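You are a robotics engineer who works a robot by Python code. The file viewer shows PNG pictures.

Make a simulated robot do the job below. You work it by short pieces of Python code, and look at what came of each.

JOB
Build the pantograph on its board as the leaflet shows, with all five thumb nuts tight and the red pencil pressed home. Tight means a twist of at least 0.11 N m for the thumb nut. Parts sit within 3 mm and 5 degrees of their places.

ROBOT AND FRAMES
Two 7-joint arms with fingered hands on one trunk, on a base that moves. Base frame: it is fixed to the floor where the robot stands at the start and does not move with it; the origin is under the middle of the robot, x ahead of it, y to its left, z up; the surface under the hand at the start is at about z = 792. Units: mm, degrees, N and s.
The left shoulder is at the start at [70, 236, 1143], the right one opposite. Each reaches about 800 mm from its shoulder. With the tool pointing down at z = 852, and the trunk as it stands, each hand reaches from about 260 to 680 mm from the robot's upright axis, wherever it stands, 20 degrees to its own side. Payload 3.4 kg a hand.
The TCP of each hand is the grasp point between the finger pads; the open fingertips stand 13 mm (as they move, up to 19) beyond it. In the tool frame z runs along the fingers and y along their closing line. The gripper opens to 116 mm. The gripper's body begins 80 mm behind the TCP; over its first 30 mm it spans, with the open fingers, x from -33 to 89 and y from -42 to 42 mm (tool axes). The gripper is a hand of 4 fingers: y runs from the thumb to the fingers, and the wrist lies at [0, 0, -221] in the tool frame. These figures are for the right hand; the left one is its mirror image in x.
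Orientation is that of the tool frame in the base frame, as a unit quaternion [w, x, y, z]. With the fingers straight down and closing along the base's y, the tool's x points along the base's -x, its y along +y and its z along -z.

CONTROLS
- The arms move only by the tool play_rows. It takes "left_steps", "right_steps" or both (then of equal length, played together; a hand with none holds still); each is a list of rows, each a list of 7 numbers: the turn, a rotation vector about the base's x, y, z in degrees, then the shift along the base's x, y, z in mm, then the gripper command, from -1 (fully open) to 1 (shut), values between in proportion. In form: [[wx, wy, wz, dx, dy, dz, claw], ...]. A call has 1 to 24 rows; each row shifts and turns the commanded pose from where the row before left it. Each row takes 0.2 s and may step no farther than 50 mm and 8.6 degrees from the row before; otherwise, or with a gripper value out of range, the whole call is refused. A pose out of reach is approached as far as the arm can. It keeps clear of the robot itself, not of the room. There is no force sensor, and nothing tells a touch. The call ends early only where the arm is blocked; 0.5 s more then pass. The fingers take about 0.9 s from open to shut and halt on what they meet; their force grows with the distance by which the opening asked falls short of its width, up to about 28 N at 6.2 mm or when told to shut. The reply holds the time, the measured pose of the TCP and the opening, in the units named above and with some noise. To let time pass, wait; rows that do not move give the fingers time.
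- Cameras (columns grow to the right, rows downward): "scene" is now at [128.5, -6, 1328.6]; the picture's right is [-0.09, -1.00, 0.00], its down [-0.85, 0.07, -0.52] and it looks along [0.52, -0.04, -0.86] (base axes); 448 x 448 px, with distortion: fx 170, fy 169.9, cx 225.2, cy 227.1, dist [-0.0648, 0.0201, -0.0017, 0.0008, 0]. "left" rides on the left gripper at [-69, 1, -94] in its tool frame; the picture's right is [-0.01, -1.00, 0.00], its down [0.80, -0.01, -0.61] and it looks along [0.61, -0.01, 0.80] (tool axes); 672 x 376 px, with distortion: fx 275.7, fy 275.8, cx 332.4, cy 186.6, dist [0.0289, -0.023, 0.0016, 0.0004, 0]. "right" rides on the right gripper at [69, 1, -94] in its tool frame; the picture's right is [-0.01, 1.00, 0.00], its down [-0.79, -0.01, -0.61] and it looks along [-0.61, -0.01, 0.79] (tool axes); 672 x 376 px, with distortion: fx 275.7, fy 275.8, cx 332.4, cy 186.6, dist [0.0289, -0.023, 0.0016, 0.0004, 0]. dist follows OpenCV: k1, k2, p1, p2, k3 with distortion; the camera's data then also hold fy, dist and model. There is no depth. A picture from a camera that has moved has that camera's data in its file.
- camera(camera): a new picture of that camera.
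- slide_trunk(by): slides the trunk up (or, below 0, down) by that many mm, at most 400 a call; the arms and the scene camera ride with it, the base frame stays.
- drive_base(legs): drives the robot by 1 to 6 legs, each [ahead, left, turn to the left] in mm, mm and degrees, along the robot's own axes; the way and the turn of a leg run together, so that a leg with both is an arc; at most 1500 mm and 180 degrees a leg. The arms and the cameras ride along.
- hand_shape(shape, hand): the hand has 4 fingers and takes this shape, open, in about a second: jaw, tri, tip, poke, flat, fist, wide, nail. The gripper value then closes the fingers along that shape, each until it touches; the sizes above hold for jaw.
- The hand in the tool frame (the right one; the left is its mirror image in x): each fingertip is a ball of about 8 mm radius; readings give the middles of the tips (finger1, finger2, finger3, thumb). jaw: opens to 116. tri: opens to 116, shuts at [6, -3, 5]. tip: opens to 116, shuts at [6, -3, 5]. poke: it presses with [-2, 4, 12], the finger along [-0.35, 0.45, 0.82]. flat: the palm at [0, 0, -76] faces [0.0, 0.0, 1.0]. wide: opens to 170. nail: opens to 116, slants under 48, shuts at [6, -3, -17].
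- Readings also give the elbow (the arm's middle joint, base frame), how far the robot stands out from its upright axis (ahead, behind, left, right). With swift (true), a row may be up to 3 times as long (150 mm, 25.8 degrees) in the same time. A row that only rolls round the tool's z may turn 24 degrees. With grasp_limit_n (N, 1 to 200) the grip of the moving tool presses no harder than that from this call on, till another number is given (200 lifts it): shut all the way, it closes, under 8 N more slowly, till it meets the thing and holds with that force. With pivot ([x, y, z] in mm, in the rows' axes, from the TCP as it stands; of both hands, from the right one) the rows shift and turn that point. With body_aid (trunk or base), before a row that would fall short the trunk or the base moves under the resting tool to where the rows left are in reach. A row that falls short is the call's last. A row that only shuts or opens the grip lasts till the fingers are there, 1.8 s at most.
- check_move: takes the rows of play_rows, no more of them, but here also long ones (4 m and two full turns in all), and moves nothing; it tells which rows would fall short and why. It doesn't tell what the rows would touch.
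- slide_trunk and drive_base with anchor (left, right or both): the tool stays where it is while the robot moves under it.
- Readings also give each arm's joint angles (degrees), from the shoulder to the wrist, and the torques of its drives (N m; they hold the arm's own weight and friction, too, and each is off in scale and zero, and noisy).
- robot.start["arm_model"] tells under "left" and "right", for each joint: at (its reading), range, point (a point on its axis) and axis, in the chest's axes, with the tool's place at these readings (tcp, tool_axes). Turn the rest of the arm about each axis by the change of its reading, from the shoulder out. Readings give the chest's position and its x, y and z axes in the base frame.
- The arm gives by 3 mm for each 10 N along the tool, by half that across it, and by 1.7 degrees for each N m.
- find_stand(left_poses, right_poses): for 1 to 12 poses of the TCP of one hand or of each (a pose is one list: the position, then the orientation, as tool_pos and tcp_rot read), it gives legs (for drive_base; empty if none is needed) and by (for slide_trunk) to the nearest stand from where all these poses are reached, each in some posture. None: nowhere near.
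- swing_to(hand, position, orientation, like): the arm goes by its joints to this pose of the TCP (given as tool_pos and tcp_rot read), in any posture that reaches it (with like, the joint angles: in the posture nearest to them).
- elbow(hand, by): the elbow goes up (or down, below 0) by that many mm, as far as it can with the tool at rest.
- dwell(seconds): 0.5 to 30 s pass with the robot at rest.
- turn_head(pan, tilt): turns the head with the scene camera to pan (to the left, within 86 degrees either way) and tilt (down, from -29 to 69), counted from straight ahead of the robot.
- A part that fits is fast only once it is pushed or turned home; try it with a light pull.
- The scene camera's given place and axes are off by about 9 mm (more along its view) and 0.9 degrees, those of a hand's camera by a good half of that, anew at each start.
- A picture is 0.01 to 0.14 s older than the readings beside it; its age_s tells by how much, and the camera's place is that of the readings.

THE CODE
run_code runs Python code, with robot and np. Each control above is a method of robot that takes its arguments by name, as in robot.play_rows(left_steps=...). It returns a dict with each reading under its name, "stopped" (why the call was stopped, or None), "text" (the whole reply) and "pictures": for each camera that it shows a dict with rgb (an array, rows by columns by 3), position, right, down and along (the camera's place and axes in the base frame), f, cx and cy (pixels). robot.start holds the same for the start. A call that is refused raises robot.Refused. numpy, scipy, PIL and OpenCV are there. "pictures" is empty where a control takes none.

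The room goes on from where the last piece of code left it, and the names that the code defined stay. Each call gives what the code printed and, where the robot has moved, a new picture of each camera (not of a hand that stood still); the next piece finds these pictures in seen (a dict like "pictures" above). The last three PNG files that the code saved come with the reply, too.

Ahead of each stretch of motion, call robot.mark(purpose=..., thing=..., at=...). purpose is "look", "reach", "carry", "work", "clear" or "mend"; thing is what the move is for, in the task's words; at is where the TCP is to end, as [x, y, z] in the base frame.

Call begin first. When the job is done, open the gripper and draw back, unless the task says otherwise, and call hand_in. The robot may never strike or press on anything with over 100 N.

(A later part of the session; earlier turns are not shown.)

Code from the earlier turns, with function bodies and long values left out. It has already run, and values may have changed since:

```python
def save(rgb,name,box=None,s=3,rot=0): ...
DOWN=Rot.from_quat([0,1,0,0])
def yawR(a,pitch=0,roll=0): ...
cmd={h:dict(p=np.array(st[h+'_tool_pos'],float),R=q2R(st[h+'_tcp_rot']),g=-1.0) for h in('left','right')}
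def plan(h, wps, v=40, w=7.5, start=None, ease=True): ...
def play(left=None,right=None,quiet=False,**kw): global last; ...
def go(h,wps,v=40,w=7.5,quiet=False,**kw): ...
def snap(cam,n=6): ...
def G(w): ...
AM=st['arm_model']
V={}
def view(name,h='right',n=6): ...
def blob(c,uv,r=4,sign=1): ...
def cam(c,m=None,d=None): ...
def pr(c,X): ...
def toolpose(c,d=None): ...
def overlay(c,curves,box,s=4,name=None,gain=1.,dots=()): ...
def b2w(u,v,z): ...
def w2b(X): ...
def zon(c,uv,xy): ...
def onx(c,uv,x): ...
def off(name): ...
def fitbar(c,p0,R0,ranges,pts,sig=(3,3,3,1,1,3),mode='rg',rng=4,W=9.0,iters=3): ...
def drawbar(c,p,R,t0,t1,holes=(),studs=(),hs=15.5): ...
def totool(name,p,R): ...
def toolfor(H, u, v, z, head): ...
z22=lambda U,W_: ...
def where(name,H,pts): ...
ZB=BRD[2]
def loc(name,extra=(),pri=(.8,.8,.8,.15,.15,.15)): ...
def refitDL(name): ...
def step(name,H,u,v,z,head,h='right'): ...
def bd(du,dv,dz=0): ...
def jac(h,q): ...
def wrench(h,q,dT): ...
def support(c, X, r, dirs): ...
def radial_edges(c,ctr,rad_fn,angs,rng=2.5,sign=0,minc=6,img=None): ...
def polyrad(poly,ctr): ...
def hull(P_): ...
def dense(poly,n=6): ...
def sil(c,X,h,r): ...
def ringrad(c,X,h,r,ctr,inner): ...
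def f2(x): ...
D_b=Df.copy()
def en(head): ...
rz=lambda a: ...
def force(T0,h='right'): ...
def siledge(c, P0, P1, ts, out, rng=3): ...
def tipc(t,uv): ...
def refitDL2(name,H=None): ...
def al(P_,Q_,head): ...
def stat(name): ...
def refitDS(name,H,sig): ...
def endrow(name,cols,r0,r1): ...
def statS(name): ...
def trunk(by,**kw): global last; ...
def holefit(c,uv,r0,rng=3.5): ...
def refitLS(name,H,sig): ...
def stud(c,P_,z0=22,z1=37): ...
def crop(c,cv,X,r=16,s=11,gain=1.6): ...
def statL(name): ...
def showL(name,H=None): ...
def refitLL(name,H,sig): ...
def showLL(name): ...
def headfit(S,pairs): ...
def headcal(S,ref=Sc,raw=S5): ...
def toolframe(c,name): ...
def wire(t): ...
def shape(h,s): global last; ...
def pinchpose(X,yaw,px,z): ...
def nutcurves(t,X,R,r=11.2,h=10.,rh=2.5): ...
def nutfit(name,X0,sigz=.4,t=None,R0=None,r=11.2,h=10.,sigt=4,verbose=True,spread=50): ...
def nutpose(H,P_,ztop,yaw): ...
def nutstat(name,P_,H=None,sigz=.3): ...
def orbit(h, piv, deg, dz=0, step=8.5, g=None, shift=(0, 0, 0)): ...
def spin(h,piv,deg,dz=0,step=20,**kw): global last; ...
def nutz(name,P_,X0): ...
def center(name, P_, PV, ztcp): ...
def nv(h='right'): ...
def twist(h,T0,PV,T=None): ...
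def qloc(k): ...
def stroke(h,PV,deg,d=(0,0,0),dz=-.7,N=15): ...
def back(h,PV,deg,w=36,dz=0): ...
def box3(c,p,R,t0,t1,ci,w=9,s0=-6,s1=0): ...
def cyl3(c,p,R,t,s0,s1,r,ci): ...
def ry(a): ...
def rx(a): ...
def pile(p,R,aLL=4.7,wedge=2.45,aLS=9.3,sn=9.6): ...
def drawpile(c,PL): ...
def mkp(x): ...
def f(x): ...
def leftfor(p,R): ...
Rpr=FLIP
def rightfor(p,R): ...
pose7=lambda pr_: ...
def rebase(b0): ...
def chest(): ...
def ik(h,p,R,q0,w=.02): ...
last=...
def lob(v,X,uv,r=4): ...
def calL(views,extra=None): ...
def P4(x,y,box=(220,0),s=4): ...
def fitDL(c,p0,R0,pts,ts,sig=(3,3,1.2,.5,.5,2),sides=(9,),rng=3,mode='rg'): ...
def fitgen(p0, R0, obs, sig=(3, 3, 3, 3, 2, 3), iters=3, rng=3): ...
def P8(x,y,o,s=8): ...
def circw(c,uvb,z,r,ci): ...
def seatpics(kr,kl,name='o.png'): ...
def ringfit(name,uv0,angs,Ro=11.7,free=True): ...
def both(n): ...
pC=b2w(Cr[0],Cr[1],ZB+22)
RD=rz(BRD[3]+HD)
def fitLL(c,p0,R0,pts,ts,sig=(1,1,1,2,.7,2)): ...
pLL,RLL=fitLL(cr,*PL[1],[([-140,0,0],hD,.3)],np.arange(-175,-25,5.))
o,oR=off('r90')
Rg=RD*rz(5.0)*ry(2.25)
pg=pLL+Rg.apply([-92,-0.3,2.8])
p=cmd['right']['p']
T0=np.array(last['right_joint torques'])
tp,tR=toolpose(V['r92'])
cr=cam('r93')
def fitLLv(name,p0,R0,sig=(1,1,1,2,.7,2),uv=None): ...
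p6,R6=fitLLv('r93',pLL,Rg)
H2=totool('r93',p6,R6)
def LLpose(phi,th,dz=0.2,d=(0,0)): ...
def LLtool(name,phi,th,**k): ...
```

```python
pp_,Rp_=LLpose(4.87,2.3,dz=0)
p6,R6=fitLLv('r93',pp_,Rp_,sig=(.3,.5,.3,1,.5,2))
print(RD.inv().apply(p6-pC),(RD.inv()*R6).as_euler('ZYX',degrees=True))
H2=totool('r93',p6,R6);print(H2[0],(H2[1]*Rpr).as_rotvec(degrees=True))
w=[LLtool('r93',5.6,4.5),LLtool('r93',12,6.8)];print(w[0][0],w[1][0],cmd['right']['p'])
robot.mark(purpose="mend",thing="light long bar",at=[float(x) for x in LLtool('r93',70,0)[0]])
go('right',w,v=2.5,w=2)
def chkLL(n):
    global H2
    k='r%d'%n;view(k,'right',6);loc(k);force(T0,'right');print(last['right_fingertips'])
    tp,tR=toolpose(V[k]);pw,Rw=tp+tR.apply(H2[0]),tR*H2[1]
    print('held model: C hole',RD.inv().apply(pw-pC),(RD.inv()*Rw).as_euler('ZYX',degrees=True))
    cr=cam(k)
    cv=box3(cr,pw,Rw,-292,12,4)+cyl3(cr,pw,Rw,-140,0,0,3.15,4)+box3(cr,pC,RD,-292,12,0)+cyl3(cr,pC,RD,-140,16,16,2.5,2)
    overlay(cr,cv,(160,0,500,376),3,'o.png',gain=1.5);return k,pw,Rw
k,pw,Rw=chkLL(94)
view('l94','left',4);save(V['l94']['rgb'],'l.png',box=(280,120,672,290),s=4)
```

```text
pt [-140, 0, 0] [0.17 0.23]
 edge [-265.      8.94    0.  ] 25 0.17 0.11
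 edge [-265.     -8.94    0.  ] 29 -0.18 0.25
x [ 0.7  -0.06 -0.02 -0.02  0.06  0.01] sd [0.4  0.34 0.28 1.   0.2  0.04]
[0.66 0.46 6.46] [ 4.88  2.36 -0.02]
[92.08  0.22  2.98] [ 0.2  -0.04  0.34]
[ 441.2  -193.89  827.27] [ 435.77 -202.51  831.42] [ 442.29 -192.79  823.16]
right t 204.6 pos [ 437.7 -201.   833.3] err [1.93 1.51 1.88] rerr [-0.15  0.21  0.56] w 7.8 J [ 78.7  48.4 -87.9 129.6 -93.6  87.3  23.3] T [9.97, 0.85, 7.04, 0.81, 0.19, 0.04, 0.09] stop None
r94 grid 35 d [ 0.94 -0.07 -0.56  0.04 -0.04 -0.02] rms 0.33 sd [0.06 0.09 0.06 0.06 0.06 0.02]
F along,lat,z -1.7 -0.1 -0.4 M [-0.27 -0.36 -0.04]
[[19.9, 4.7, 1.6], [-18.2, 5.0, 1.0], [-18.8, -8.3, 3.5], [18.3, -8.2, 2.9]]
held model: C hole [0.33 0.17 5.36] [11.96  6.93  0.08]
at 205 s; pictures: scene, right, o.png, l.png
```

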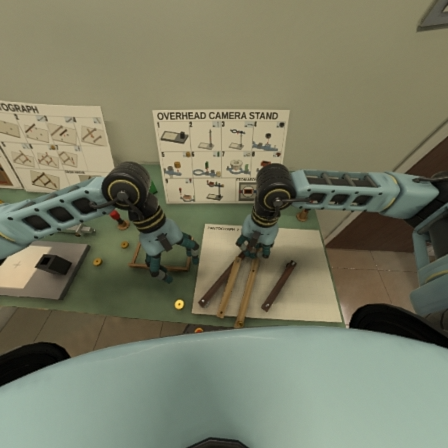

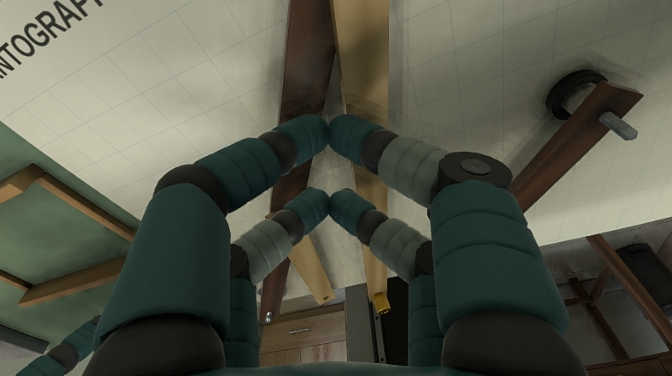

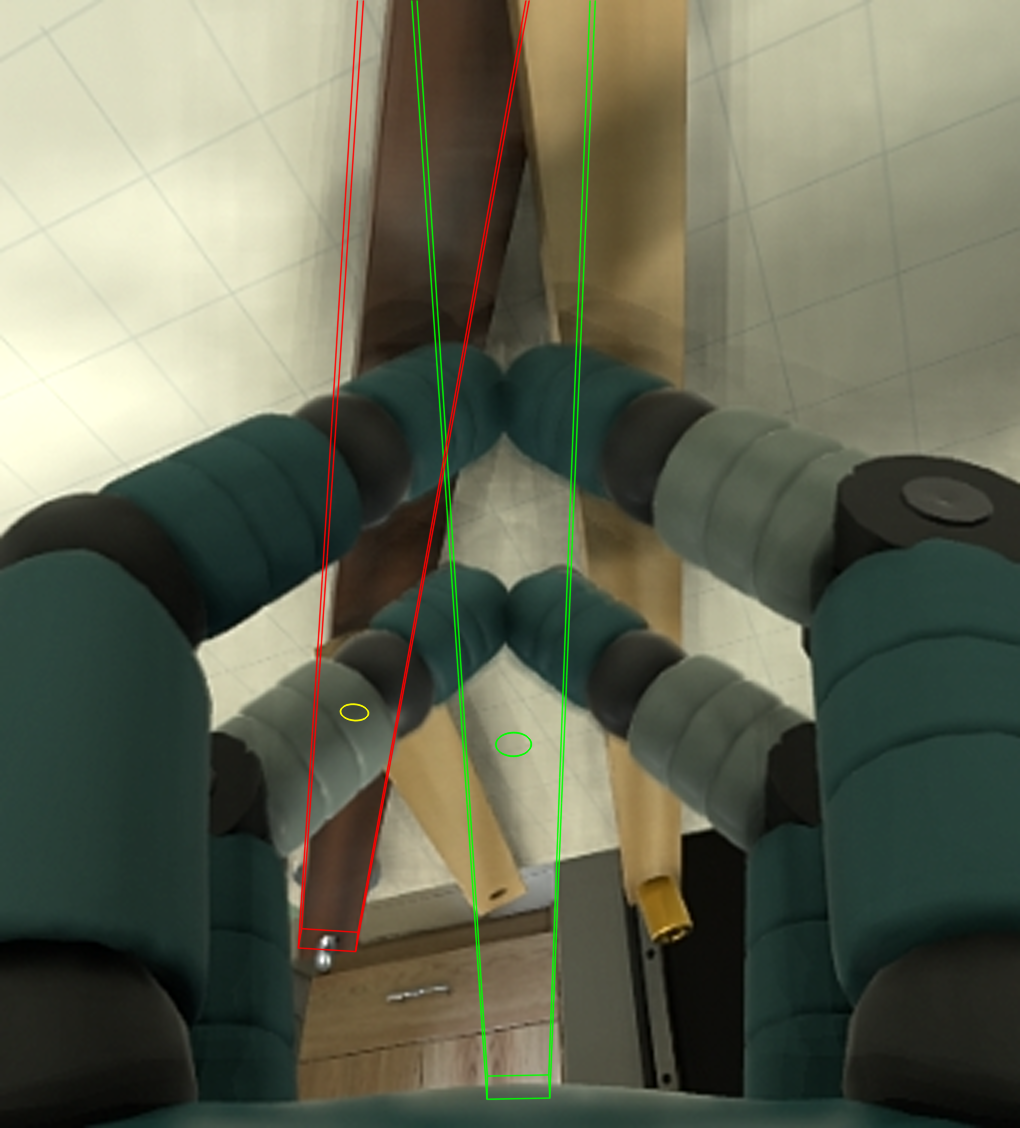

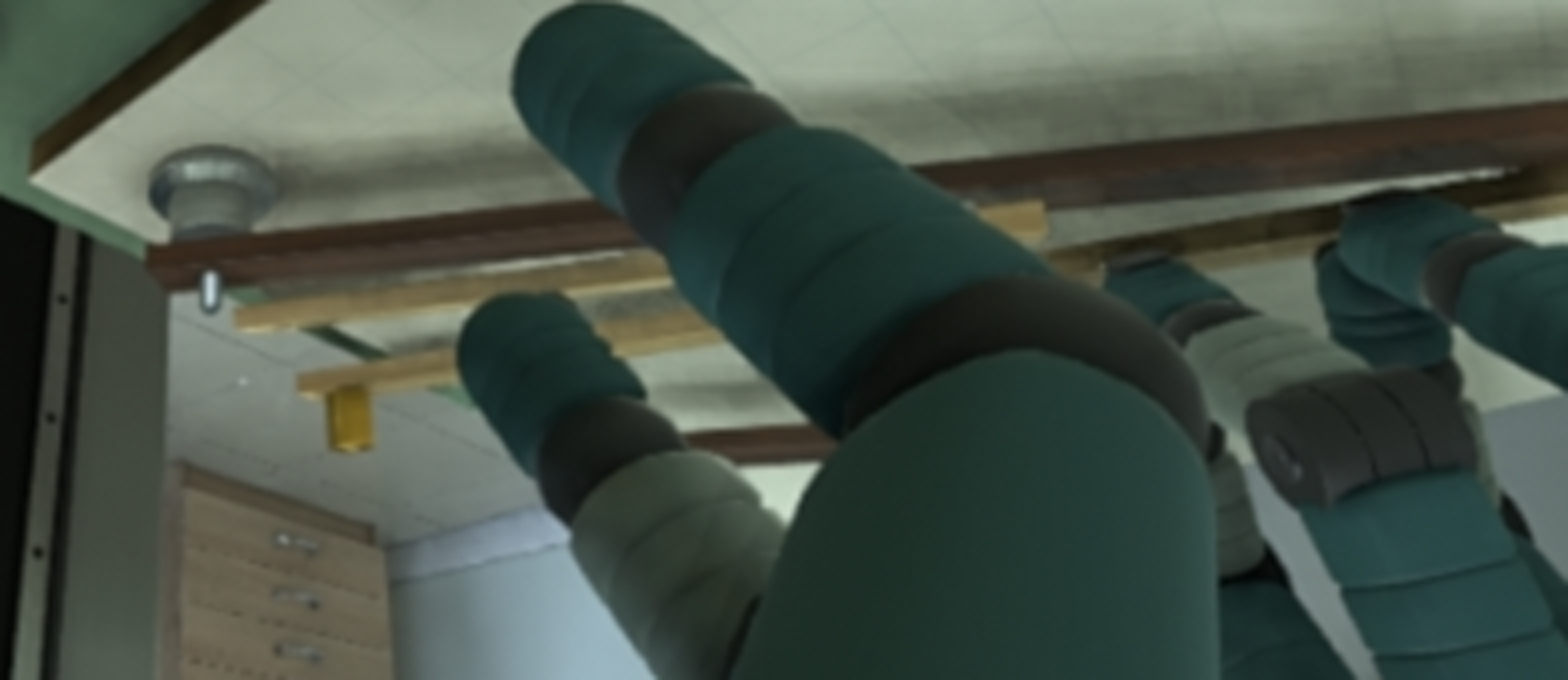

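```python
s=snap('scene',6); save(s['rgb'],'s.png',box=(180,210,320,335),s=9)
overlay(V['r94'],[],(240,170,420,340),8,'o.png',gain=1.5);
overlay(V['l94'],[],(300,140,420,250),10,'l.png',gain=1.5);
```

```text
at 205 s; pictures: s.png, o.png, l.png
```

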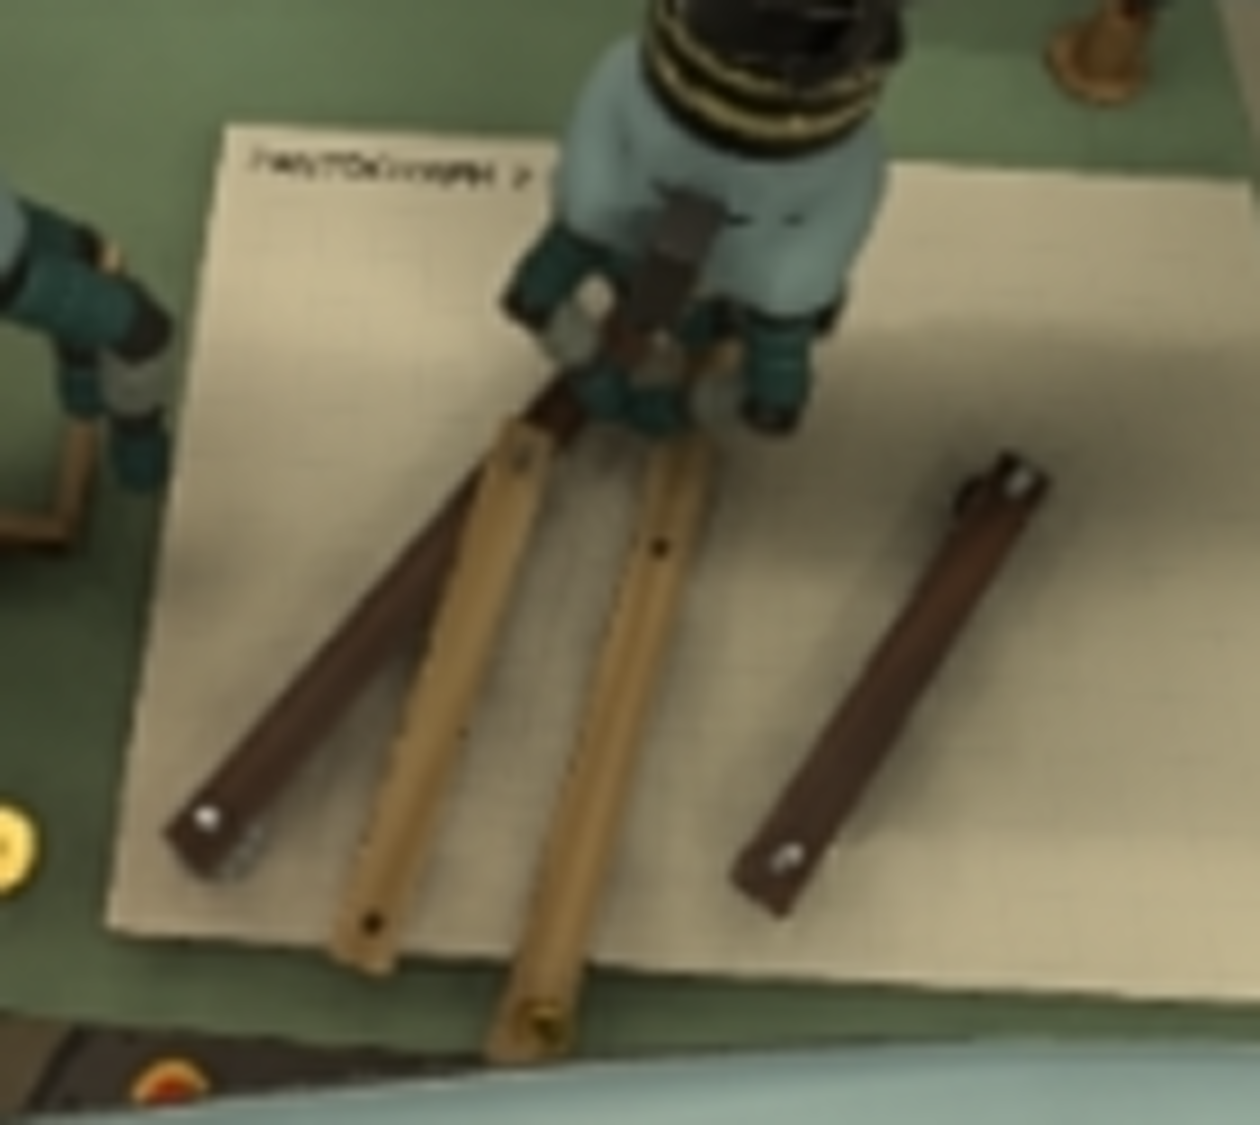

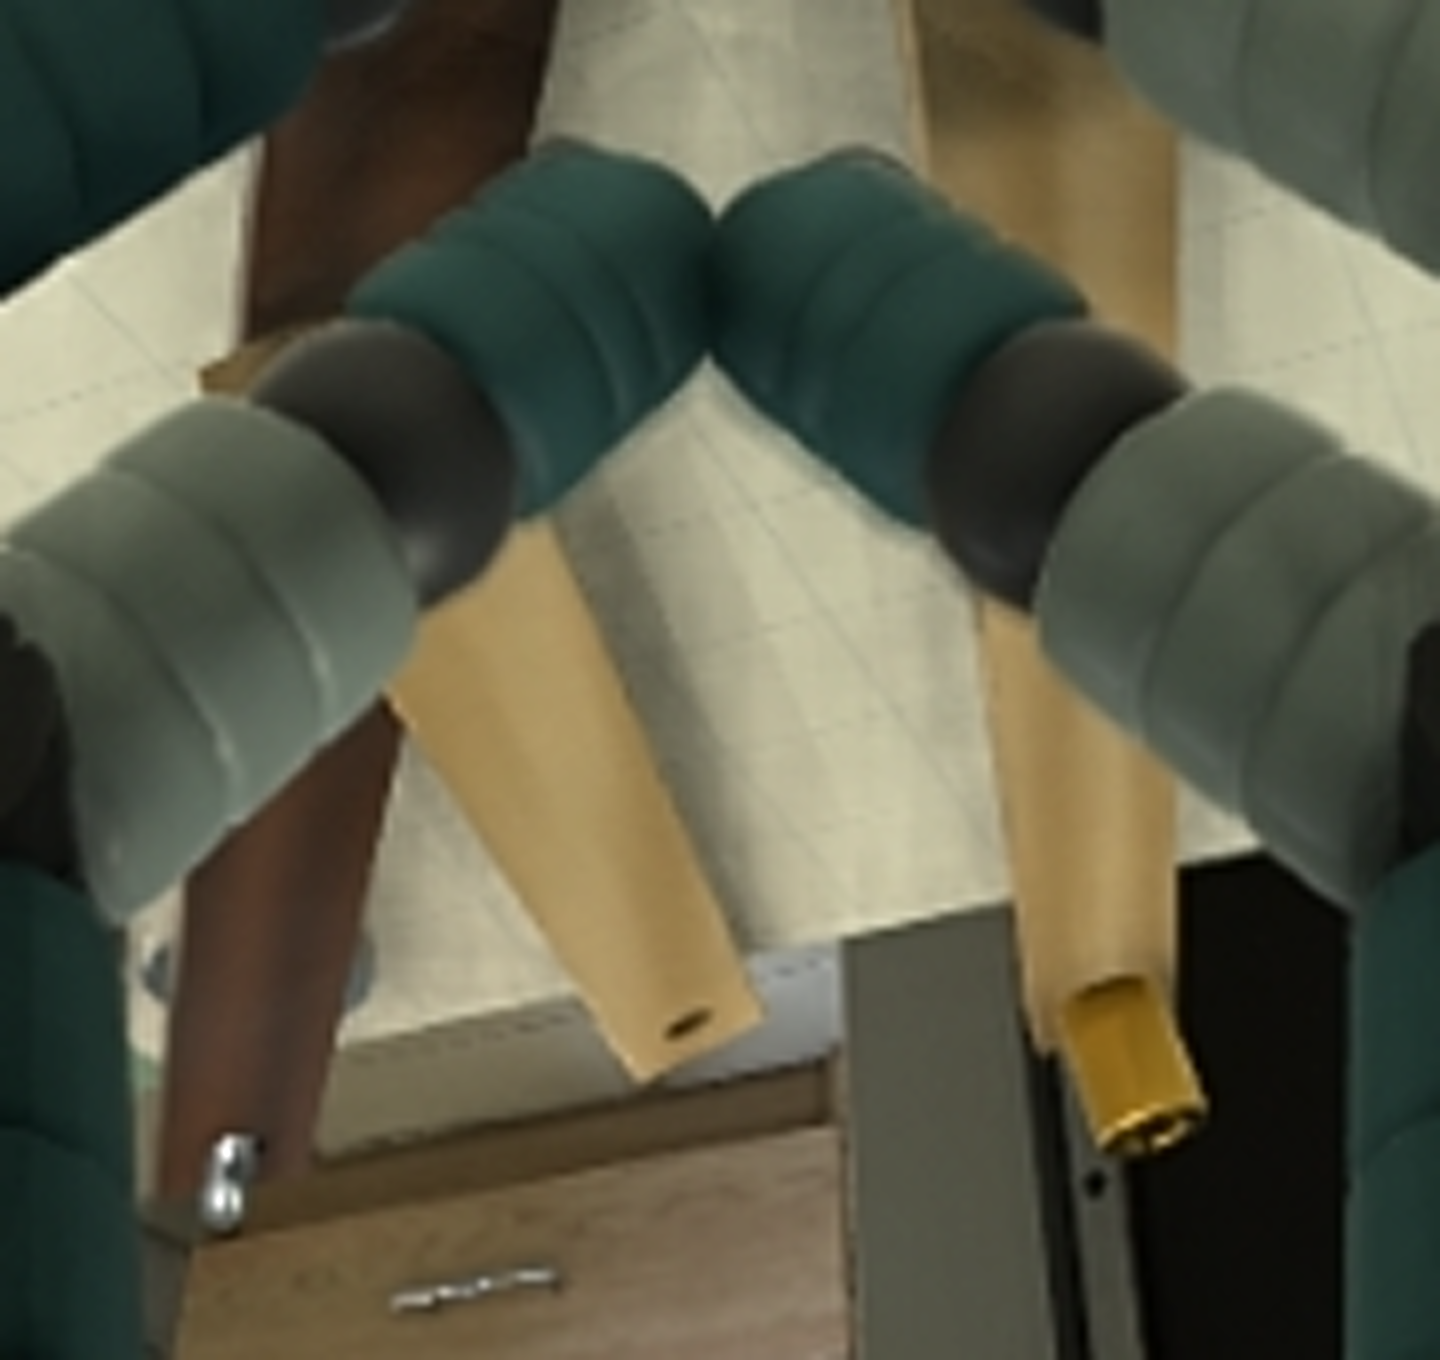

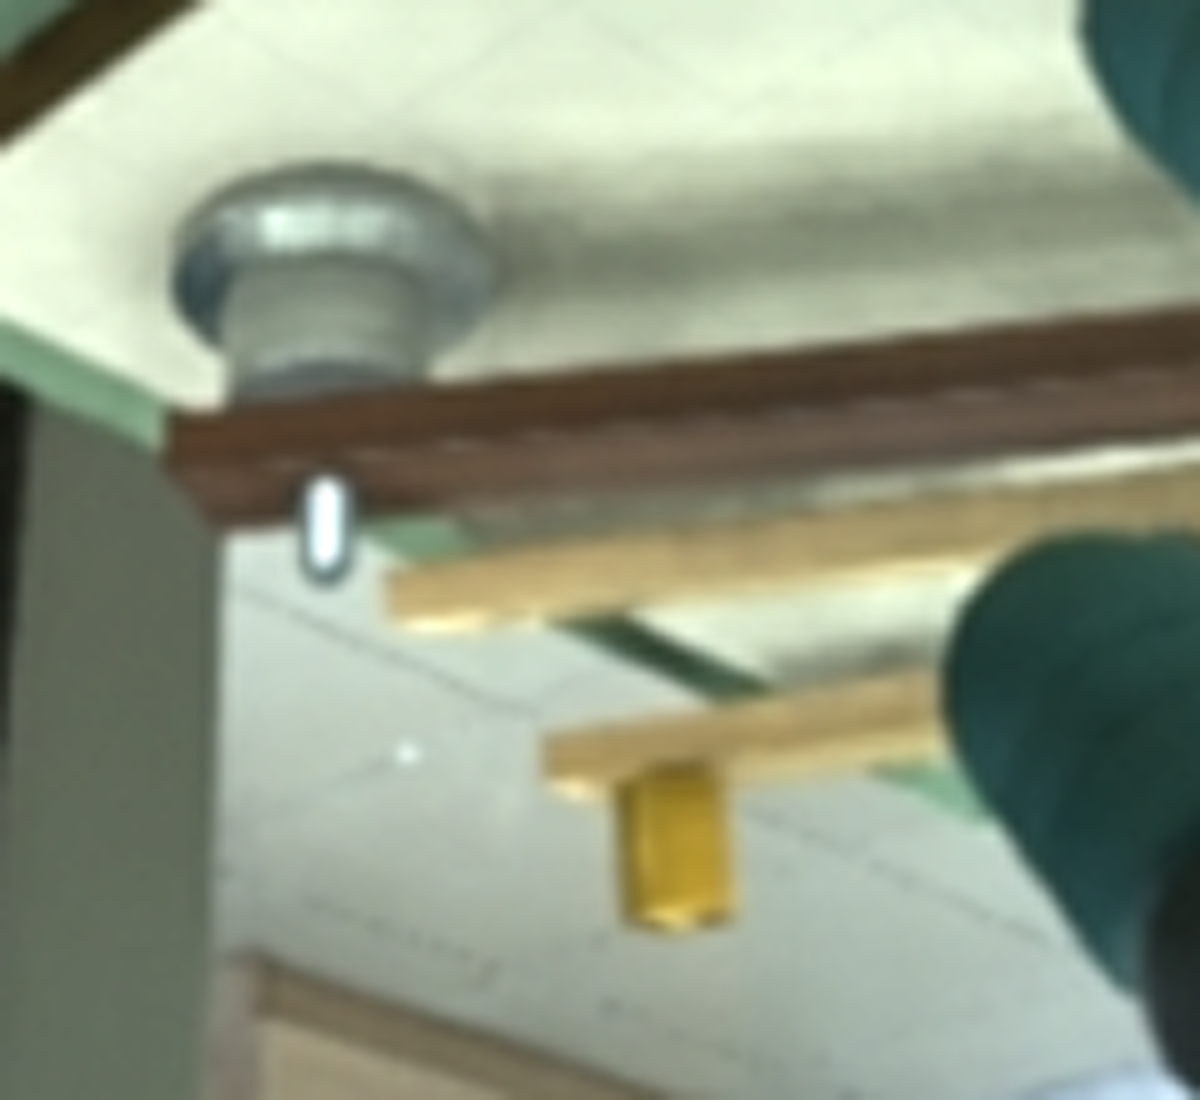

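```python
loc('l94');cr=cam('r94');cl=cam('l94')
pl_=lambda x,y:P8(x,y,(300,140),10);pr_=lambda x,y:P8(x,y,(240,170),8)
pD,RDt=fitgen(pC+RD.apply([0,-4,1]),RD*rx(11),[(cr,[],[(8.94,-6,np.r_[np.arange(-70,-36,3.),np.arange(-122,-110,3.)],.6),(-8.94,0,np.r_[np.arange(-70,-55,3.),np.arange(-112,-98,3.),np.arange(-285,-190,8.)],.6)]),
  (cl,[([-292,8.94,-6],pl_(165,418),.7),([-292,8.94,0],pl_(165,470),.7),([-292,-8.94,0],pl_(215,528),.7)],[(8.94,-6,np.r_[np.arange(-268,-200,6.),np.arange(-150,-70,6.)],.6),(-8.94,0,np.r_[np.arange(-120,-80,6.)],.8)])],sig=(1,4,3,8,1,1))
print('DL',RD.inv().apply(pD-pC),(RD.inv()*RDt).as_euler('ZYX',degrees=True),'foot',RD.inv().apply(pD+RDt.apply([0,0,-22])-pC),'A',RD.inv().apply(pD+RDt.apply([-280,0,-3])-pC))
p7,R7=fitgen(pD+RDt.apply([0,0,7]),RD*rz(22)*ry(-4)*rx(18),[(cr,[([-280,0,15],pr_(1152,1127),.7),([-292,8.94,0],pr_(1037,1055),1)],[(-8.94,0,np.r_[np.arange(-70,-36,3.),np.arange(-130,-112,4.),np.arange(-270,-215,8.)],.6)]),
  (cl,[([-292,8.94,-6],pl_(541,738),.7),([-292,8.94,0],pl_(545,782),.7),([-280,0,15],pl_(678,915),.7)],[(8.94,-6,np.r_[np.arange(-270,-240,6.),np.arange(-135,-70,6.)],.8)])],sig=(1,1.5,1.5,8,5,5))
print('LL',RD.inv().apply(p7-pC),(RD.inv()*R7).as_euler('ZYX',degrees=True),'end',w2b(p7+R7.apply([-280,-9,-6]))-[0,0,ZB])
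p8,R8=fitgen(pD+RDt.apply([-140,0,7]),RD*rz(22)*ry(-4)*rx(20),[(cr,[([-140,0,0],pr_(687,1024),.4),([-152,8.94,0],pr_(640,1084),.7),([-152,-8.94,0],pr_(766,1018),.7),([12,8.94,0],pr_(200,393),1.5)],[(-8.94,0,np.arange(-145,-40,8.),.6),(8.94,0,np.arange(-145,-60,8.),.6)]),
  (cl,[([-152,8.94,-6],pl_(385,572),.7),([-152,8.94,0],pl_(388,622),.7)],[(8.94,-6,np.arange(-145,-80,6.),.8)])],sig=(1,1.5,1.5,8,5,5))
print('LS',RD.inv().apply(p8-pC),(RD.inv()*R8).as_euler('ZYX',degrees=True),'end',w2b(p8+R8.apply([-140,-9,-6]))-[0,0,ZB])
def three(c): return box3(c,pD,RDt,-292,12,0)+box3(c,p7,R7,-292,12,4)+cyl3(c,p7,R7,-280,0,15,7,2)+box3(c,p8,R8,-152,12,1)
overlay(cr,three(cr),(230,0,420,340),4,'o.png',gain=1.5);overlay(cl,three(cl),(300,130,672,250),5,'l.png',gain=1.5);
```

```text
l94 grid 22 d [ 0.18  1.03 -0.13 -0.   -0.05 -0.03] rms 0.29 sd [0.24 0.22 0.28 0.1  0.11 0.07]
 pt [-292, 8.94, -6] [-0.16 -0.7 ]
 pt [-292, 8.94, 0] [-0.01  1.04]
 pt [-292, -8.94, 0] [0.41 0.75]
 edge [-70.     8.94  -6.  ] 12 0.07 0.45
 edge [-245.     -8.94    0.  ] 2 -0.03 0.07
 edge [-268.      8.94   -6.  ] 26 -0.02 0.22
 edge [-120.     -8.94    0.  ] 7 -0.05 0.06
x [-0.46 -0.38 -0.55  3.17 -0.08 -0.34] sd [0.27 0.32 0.26 0.91 0.1  0.13]
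DL [-0.06 -4.59  0.45] [-0.35 -0.   14.17] foot [ -0.03   0.8  -20.88] A [-280.05   -2.14   -2.46]
 pt [-280, 0, 15] [-0.29 -0.16]
 pt [-292, 8.94, 0] [0.5 0.1]
 pt [-292, 8.94, -6] [-0.11 -0.28]
 pt [-292, 8.94, 0] [-0.22  0.41]
 pt [-280, 0, 15] [ 0.22 -0.14]
 edge [-70.    -8.94   0.  ] 22 -0.03 0.36
 edge [-264.      8.94   -6.  ] 12 0.05 0.24
x [ 0.11 -0.05 -0.56 -6.42 -1.   -1.74] sd [0.47 0.29 0.57 1.82 0.12 0.09]
LL [ 0.04 -6.26  6.68] [20.06 -4.52 11.73] end [ -23.53 -131.03   -1.05]
 pt [-140, 0, 0] [ 0.01 -0.01]
 pt [-152, 8.94, 0] [-0.33  0.38]
 pt [-152, -8.94, 0] [0.18 0.24]
 pt [12, 8.94, 0] [-0.59  0.14]
 pt [-152, 8.94, -6] [-0.24 -0.32]
 pt [-152, 8.94, 0] [0.01 0.62]
 edge [-145.     -8.94    0.  ] 14 0.08 0.26
 edge [-145.      8.94    0.  ] 11 -0.06 0.24
 edge [-145.      8.94   -6.  ] 6 -0.04 0.84
x [ 1.81  1.24 -0.95  1.95 -3.91 -0.45] sd [0.48 0.49 0.82 2.29 0.34 0.19]
LS [-139.65   -3.29    6.29] [20.17 -7.49 22.13] end [  0.23 -83.62   1.16]
at 205 s; pictures: o.png, l.png
```

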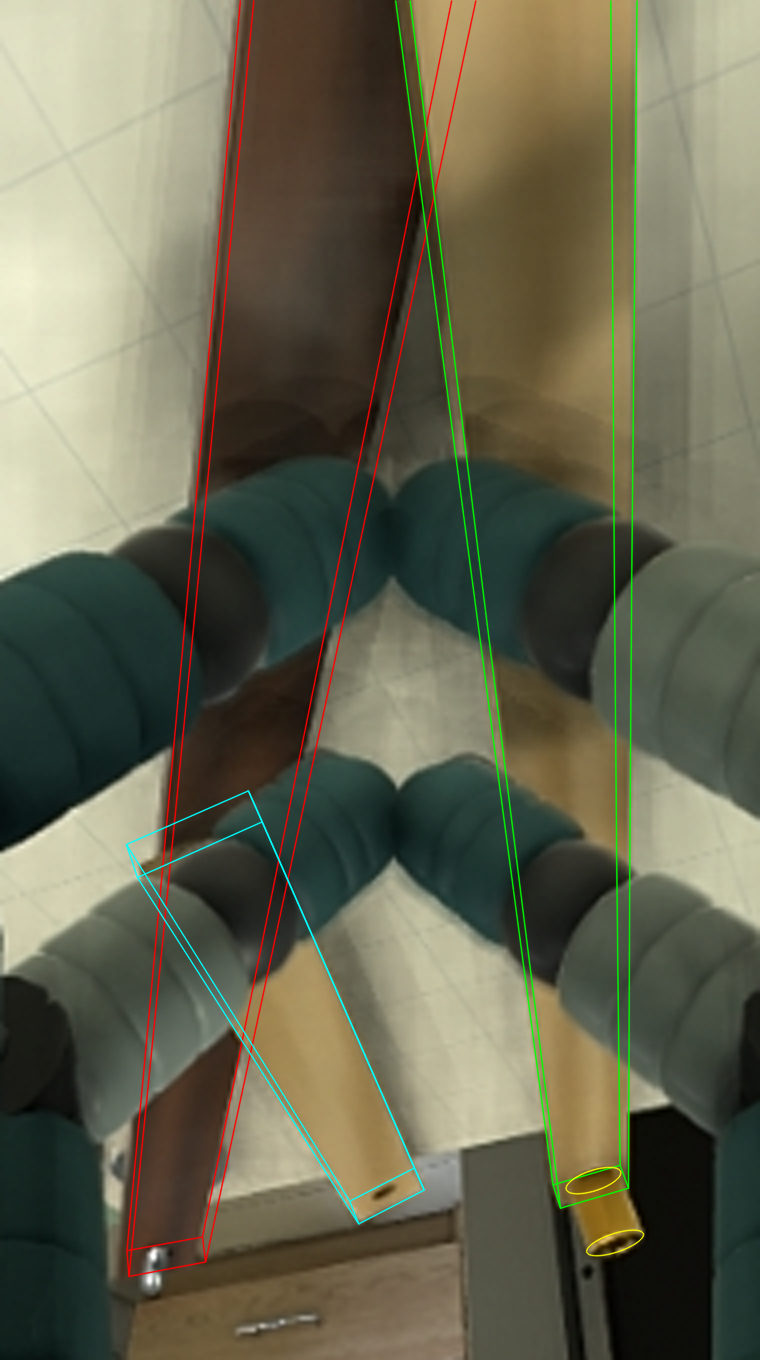

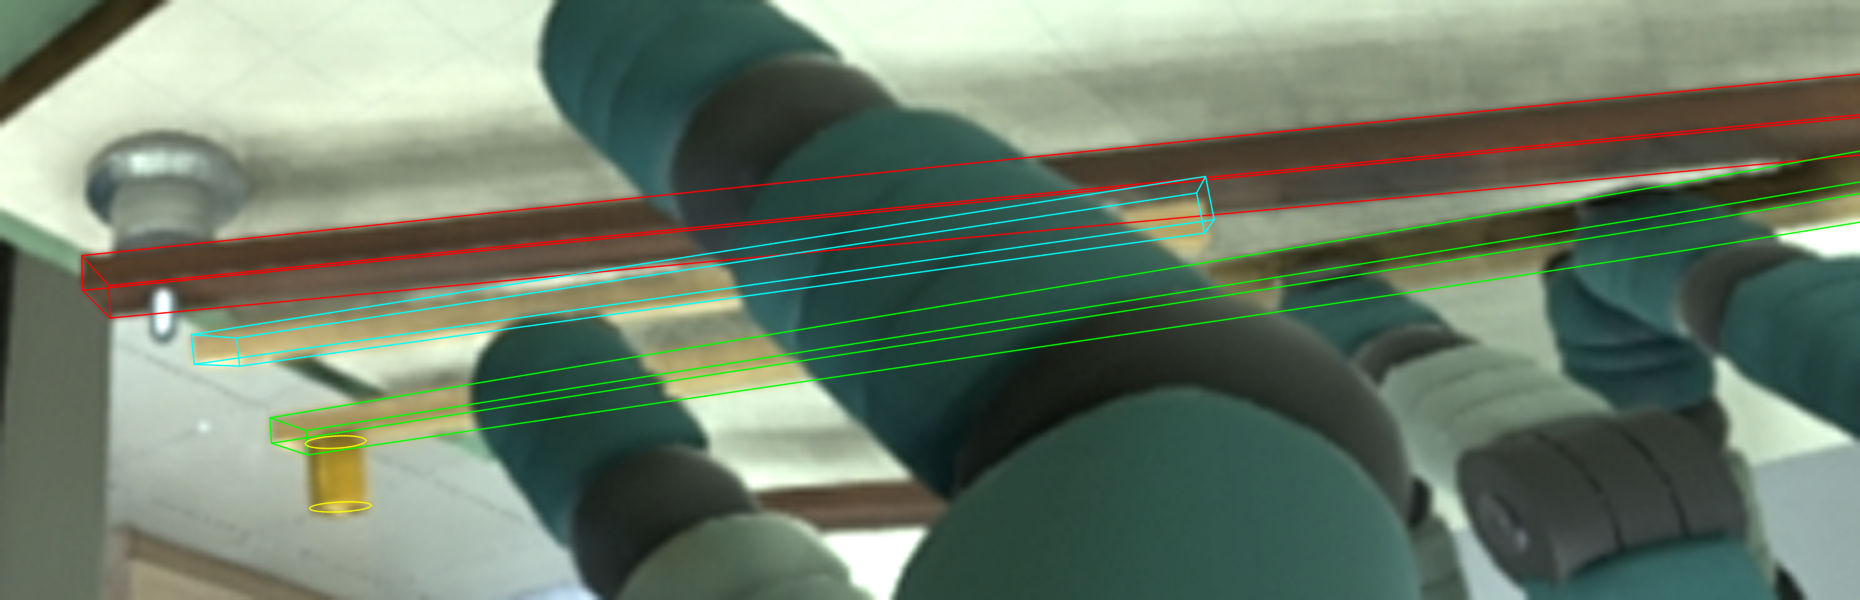

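```python
print(DOWN.as_matrix().round(2))
Rg=RD*rz(20.06)*ry(-4.52)*rx(7)
pg=p7+R7.apply([-140,0,0.3]);print(pg,pg[2]-ZB)
robot.mark(purpose="mend",thing="light long bar",at=[float(x) for x in pg])
p=cmd['right']['p']
rr=plan('right',[(p+[8,-5,40],None,G(20),20),([520,-250,892],yawR(162-180+180),G(50),30),([598,-282,890],yawR(160-180+180),G(60),30)])
print(cmd['right']['R'].apply([1,0,0]),yawR(160).apply([1,0,0]))
ll=plan('left',[(None,None,G(60)),([396,-60,880],yawR(5,pitch=10),G(45),22),(pg+Rg.apply([0,0,42]),Rg*DOWN,G(28),22)])
ll=[[0,0,0,0,0,0,G(60)]]*2+ll
print(len(rr),len(ll));print(robot.check_move(right_steps=rr)['text']);print(robot.check_move(left_steps=ll)['text'])
q=np.array(last['left_joint angles'])
for a in[(20,-4.5),(25,5),(45,7),(70,7),(70,2)]:
    p_,R_=LLpose(*a);q,e=ik('left',p_+R_.apply([-140,0,0]),R_*DOWN,q);print(a,q.round(0),round(e,1))
```

```text
[[-1.  0.  0.]
 [ 0.  1.  0.]
 [ 0.  0. -1.]]
[ 383.67 -196.39  809.03] 17.95276458469516
[ 0.84 -0.54 -0.12] [ 0.94 -0.34  0.  ]
9 14
every row is in reach
right fingertips at the last pose, as now bent (base frame): [[616.0, -294.0, 889.0], [581.0, -281.0, 890.0], [585.0, -267.0, 888.0], [620.0, -280.0, 888.0]]
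left hand would fall short: row 13, 14 (row 13: the arm would meet the other arm; short by 18.0 mm and 4.0 degrees; another posture of the arm reaches the last pose; with body_aid the robot looks for a place from which the rows are in reach)
left fingertips at the last pose, as now bent (base frame): [[412.0, -174.0, 852.0], [377.0, -159.0, 849.0], [347.0, -227.0, 840.0], [381.0, -243.0, 843.0]]
(20, -4.5) [  78.   -1.  -95.  108. -107.   89.   -4.] 0.0
(25, 5) [ 77.  -5. -90.  99. -97.  94.  -5.] 0.0
(45, 7) [ 76. -14. -88.  88. -97.  93.  12.] 0.0
(70, 7) [ 80. -23. -90.  74. -94.  87.  32.] 2.4
(70, 2) [  76.  -23.  -90.   76. -102.   89.   35.] 7.0
at 205 s; pictures: scene
```

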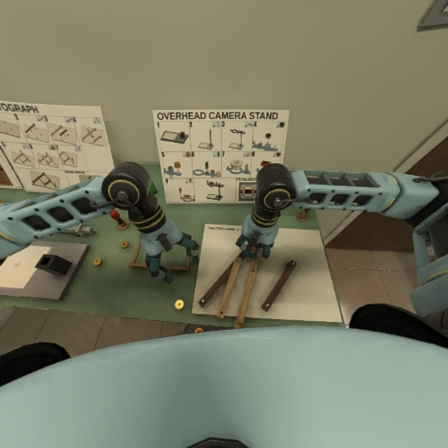

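```python
print(AM['left']['range']);print(AM['right']['range'])
def trial(h,r,dbase=(0,0,0),w=.003):
    q=np.array(last[h+'_joint angles']);out=[]
    for a in[(20,-4.5),(25,5),(45,7),(70,7),(70,2),(70,0)]:
        p_,R_=LLpose(*a);q,e=ik(h,p_+R_.apply([-r,0,0])-np.array(dbase),R_*(DOWN if h=='left' else Rpr),q,w=w);out.append((a,q.round(0).tolist(),round(e,1)))
    print(h,r,dbase)
    for o_ in out: print('   ',o_)
trial('left',140);trial('right',135);trial('right',135,(0,0,60));trial('right',135,(-70,0,0))
```

```text
[[-66.0, 170.0], [-23.0, 147.0], [-147.0, 147.0], [2.0, 144.0], [-164.0, 164.0], [-115.0, 115.0], [-172.0, 172.0]]
[[-66.0, 170.0], [-23.0, 147.0], [-147.0, 147.0], [2.0, 144.0], [-164.0, 164.0], [-115.0, 115.0], [-172.0, 172.0]]
left 140 (0, 0, 0)
    ((20, -4.5), [78.0, -1.0, -95.0, 108.0, -107.0, 89.0, -4.0], np.float64(0.0))
    ((25, 5), [77.0, -5.0, -90.0, 99.0, -97.0, 94.0, -5.0], np.float64(0.0))
    ((45, 7), [76.0, -14.0, -88.0, 88.0, -97.0, 93.0, 12.0], np.float64(0.0))
    ((70, 7), [80.0, -23.0, -90.0, 74.0, -94.0, 87.0, 32.0], np.float64(2.4))
    ((70, 2), [76.0, -23.0, -90.0, 76.0, -102.0, 89.0, 35.0], np.float64(7.0))
    ((70, 0), [74.0, -23.0, -90.0, 77.0, -106.0, 90.0, 35.0], np.float64(8.8))
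right 135 (0, 0, 0)
    ((20, -4.5), [77.0, 42.0, -96.0, 141.0, -111.0, 91.0, 34.0], np.float64(0.0))
    ((25, 5), [78.0, 49.0, -90.0, 139.0, -97.0, 89.0, 20.0], np.float64(0.0))
    ((45, 7), [79.0, 60.0, -90.0, 143.0, -94.0, 90.0, -7.0], np.float64(0.0))
    ((70, 7), [80.0, 71.0, -90.0, 143.0, -94.0, 92.0, -43.0], np.float64(0.0))
    ((70, 2), [132.0, 60.0, -147.0, 144.0, -89.0, 65.0, -42.0], np.float64(5.2))
    ((70, 0), [131.0, 61.0, -147.0, 144.0, -92.0, 65.0, -42.0], np.float64(8.2))
right 135 (0, 0, 60)
    ((20, -4.5), [70.0, 41.0, -103.0, 136.0, -123.0, 86.0, 33.0], np.float64(0.0))
    ((25, 5), [72.0, 48.0, -97.0, 136.0, -108.0, 83.0, 18.0], np.float64(0.0))
    ((45, 7), [74.0, 58.0, -99.0, 139.0, -105.0, 83.0, -8.0], np.float64(0.0))
    ((70, 7), [77.0, 68.0, -101.0, 139.0, -105.0, 84.0, -43.0], np.float64(0.0))
    ((70, 2), [75.0, 72.0, -103.0, 142.0, -113.0, 79.0, -43.0], np.float64(0.0))
    ((70, 0), [74.0, 73.0, -103.0, 143.0, -116.0, 77.0, -42.0], np.float64(0.0))
right 135 (-70, 0, 0)
    ((20, -4.5), [79.0, 42.0, -94.0, 128.0, -107.0, 88.0, 22.0], np.float64(0.0))
    ((25, 5), [80.0, 46.0, -89.0, 125.0, -94.0, 88.0, 9.0], np.float64(0.0))
    ((45, 7), [80.0, 54.0, -89.0, 128.0, -91.0, 91.0, -17.0], np.float64(0.0))
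    ((70, 7), [81.0, 63.0, -89.0, 127.0, -93.0, 92.0, -51.0], np.float64(0.0))
    ((70, 2), [80.0, 67.0, -90.0, 131.0, -98.0, 87.0, -50.0], np.float64(0.0))
    ((70, 0), [79.0, 68.0, -91.0, 133.0, -100.0, 85.0, -50.0], np.float64(0.0))
at 205 s; pictures: none, as the robot has not moved
```

```python
Rg=RD*rz(20.06)*ry(-4.52)*rx(7)
pg=p7+R7.apply([-135,0,0.3]);print(pg,pg[2]-ZB)
robot.mark(purpose="mend",thing="light long bar",at=[float(x) for x in pg])
o,oR=off('r94');p=cmd['right']['p']
rr=plan('right',[(p+[-6,0,12],None,G(10),12),(pg+o+Rg.apply([0,0,34]),oR*Rg*Rpr,G(28),14)],w=5)
print(len(rr),robot.check_move(right_steps=rr)['text'])
```

```text
[ 388.2  -198.46  809.42] 18.346508566526495
6 right hand would fall short: row 5, 6 (row 5: joint 4 at its end (1 is at the shoulder); short by 6.0 mm and 2.0 degrees; the last pose is in reach with the trunk moved by 100.0 mm; with body_aid the robot looks for a place from which the rows are in reach)
right fingertips at the last pose, as now bent (base frame): [[399.0, -215.0, 842.0], [365.0, -199.0, 840.0], [370.0, -186.0, 840.0], [404.0, -201.0, 843.0]]
at 205 s; pictures: scene
```

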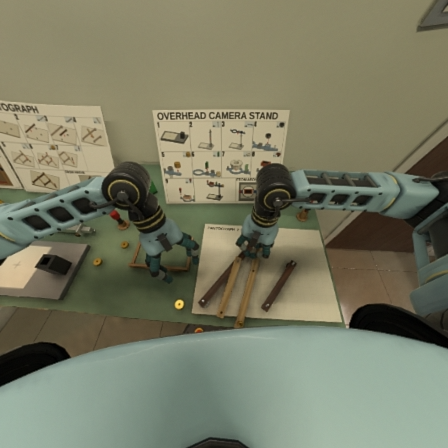

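```python
for dz in(100,130,160):
    q=np.array(last['right_joint angles']);print(dz)
    poses=[(pg+Rg.apply([0,0,25]),Rg*Rpr),(pg,Rg*Rpr)]+[(LLpose(*a)[0]+LLpose(*a)[1].apply([-135,0,0]),LLpose(*a)[1]*Rpr) for a in[(25,5),(45,7),(70,7),(70,0)]]+[(b2w(*D_b,ZB+70),RD*rz(70)*Rpr)]
    for p_,R_ in poses:
        q,e=ik('right',p_-[0,0,dz],R_,q,w=.003);print('  ',q.round(0),round(e,1))
q=np.array(last['left_joint angles']);print(ik('left',cmd['left']['p']-[0,0,140],cmd['left']['R'],q))
```

```text
100
   [  65.   50. -104.  140. -133.   79.   31.] 0.0
   [  63.   48. -106.  136. -137.   76.   30.] 0.0
   [  67.   47. -100.  132. -115.   79.   17.] 0.0
   [  70.   56. -103.  135. -112.   79.   -9.] 0.0
   [  74.   66. -105.  135. -112.   79.  -43.] 0.0
   [  70.   70. -108.  138. -123.   72.  -41.] 0.0
   [  75.   74. -105.  144. -116.   77.  -42.] 0.0
130
   [  62.   48. -107.  136. -138.   76.   30.] 0.0
   [  60.   47. -108.  132. -141.   73.   30.] 0.0
   [  64.   46. -103.  128. -119.   76.   16.] 0.0
   [  68.   55. -106.  131. -116.   75.   -9.] 0.0
   [  72.   63. -109.  131. -115.   75.  -42.] 0.0
   [  68.   67. -111.  134. -127.   68.  -40.] 0.0
   [  73.   72. -109.  140. -121.   73.  -41.] 0.0
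160
   [  59.   47. -108.  132. -142.   72.   30.] 0.0
   [  57.   45. -109.  127. -144.   70.   30.] 0.0
   [  62.   44. -105.  124. -122.   73.   15.] 0.0
   [  65.   52. -108.  127. -119.   72.  -10.] 0.0
   [  70.   61. -112.  127. -118.   71.  -42.] 0.0
   [  67.   64. -114.  129. -130.   64.  -38.] 0.0
   [  71.   69. -112.  136. -126.   69.  -40.] 0.0
(array([ 56.51,  46.13, -86.61, 118.65, -98.58,  77.65,  12.16]), np.float64(0.002826686616117513))
at 205 s; pictures: none, as the robot has not moved
```

```python
p=cmd['right']['p']
go('right',[(p+[-6,0,10],None,G(14),12)])
trunk(130,anchor='both')
print(last['stopped'],last['left_tool_pos'],last['right_tool_pos'])
rr=plan('right',[(pg+o+Rg.apply([0,0,24]),oR*Rg*Rpr,G(28),14)],w=5)
print(len(rr),robot.check_move(right_steps=rr)['text'])
```

```text
right t 205.4 pos [ 430.8 -202.4  843.5] err [1.03 0.11 2.08] rerr [-0.07  0.07  0.55] w 15.0 J [ 79.6  48.9 -86.8 131.4 -92.1  88.2  24.5] T [9.93, 0.96, 7.16, 0.46, 0.2, 0.1, 0.1] stop None
left t 207.9 pos [398.2  -2.  869. ] err [0.2 0.  1. ] rerr [ 0.08 -0.01 -0.08] w 59.5 J [ 57.1  46.3 -85.  120.5 -97.8  79.5  13.5] T [6.92, 1.46, 5.21, 2.11, 0.26, -0.28, -0.05] stop None
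right t 207.9 pos [ 431.8 -202.4  841.4] err [ 2.03  0.11 -0.02] rerr [-0.04  0.18  0.55] w 15.2 J [  67.5   45.5  -99.3  121.5 -110.7   75.1   21.2] T [10.32, 2.37, 6.77, 2.53, 0.09, 0.12, 0.14] stop None
[116.4, -89.1, 1227.0] 1098.0
None [398.2, -2.0, 869.0] [431.8, -202.4, 841.4]
4 every row is in reach
right fingertips at the last pose, as now bent (base frame): [[397.0, -222.0, 830.0], [362.0, -206.0, 826.0], [374.0, -179.0, 829.0], [408.0, -194.0, 834.0]]
at 208 s; pictures: scene, right
```

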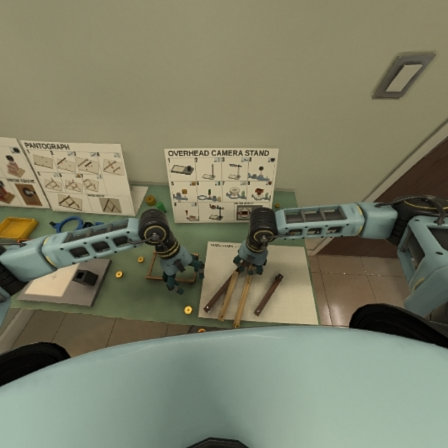

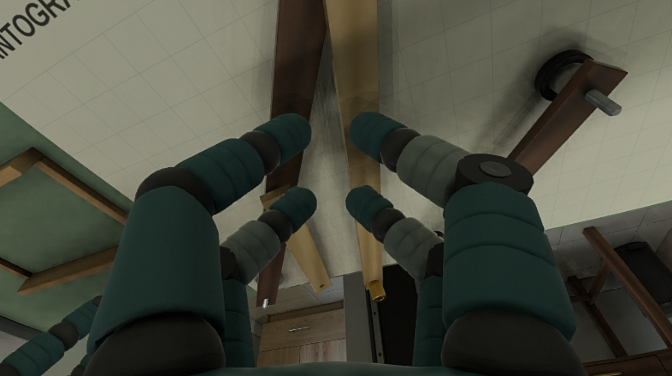

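```python
play(right=rr)
view('r95','right',6);loc('r95');cr=cam('r95');view('l95','left',6);loc('l95');cl=cam('l95')
tp,tR=toolpose(V['r95']);print(Rg.inv().apply(tp-pg),(Rg.inv()*tR*Rpr.inv()).as_rotvec(degrees=True))
overlay(cr,three(cr),(220,0,440,340),4,'o.png',gain=1.5);overlay(cl,three(cl),(300,130,672,250),5,'l.png',gain=1.5);
```

```text
right t 209.3 pos [ 383.2 -201.4  833.8] err [0.69 0.35 1.66] rerr [-0.06  0.22  0.66] w 28.2 J [  63.2   49.  -107.7  137.2 -138.4   75.5   31.1] T [7.58, 2.53, 4.96, 3.67, -0.27, -0.1, 0.04] stop None
r95 grid 27 d [ 0.66  0.76  0.4   0.06 -0.09 -0.12] rms 0.28 sd [0.08 0.11 0.06 0.07 0.08 0.02]
l95 grid 21 d [-0.45  0.14 -0.   -0.03  0.   -0.11] rms 0.27 sd [0.25 0.23 0.28 0.1  0.11 0.07]
[-1.26 -0.9  24.52] [ 0.11 -0.1   0.03]
at 209 s; pictures: scene, right, o.png, l.png
```

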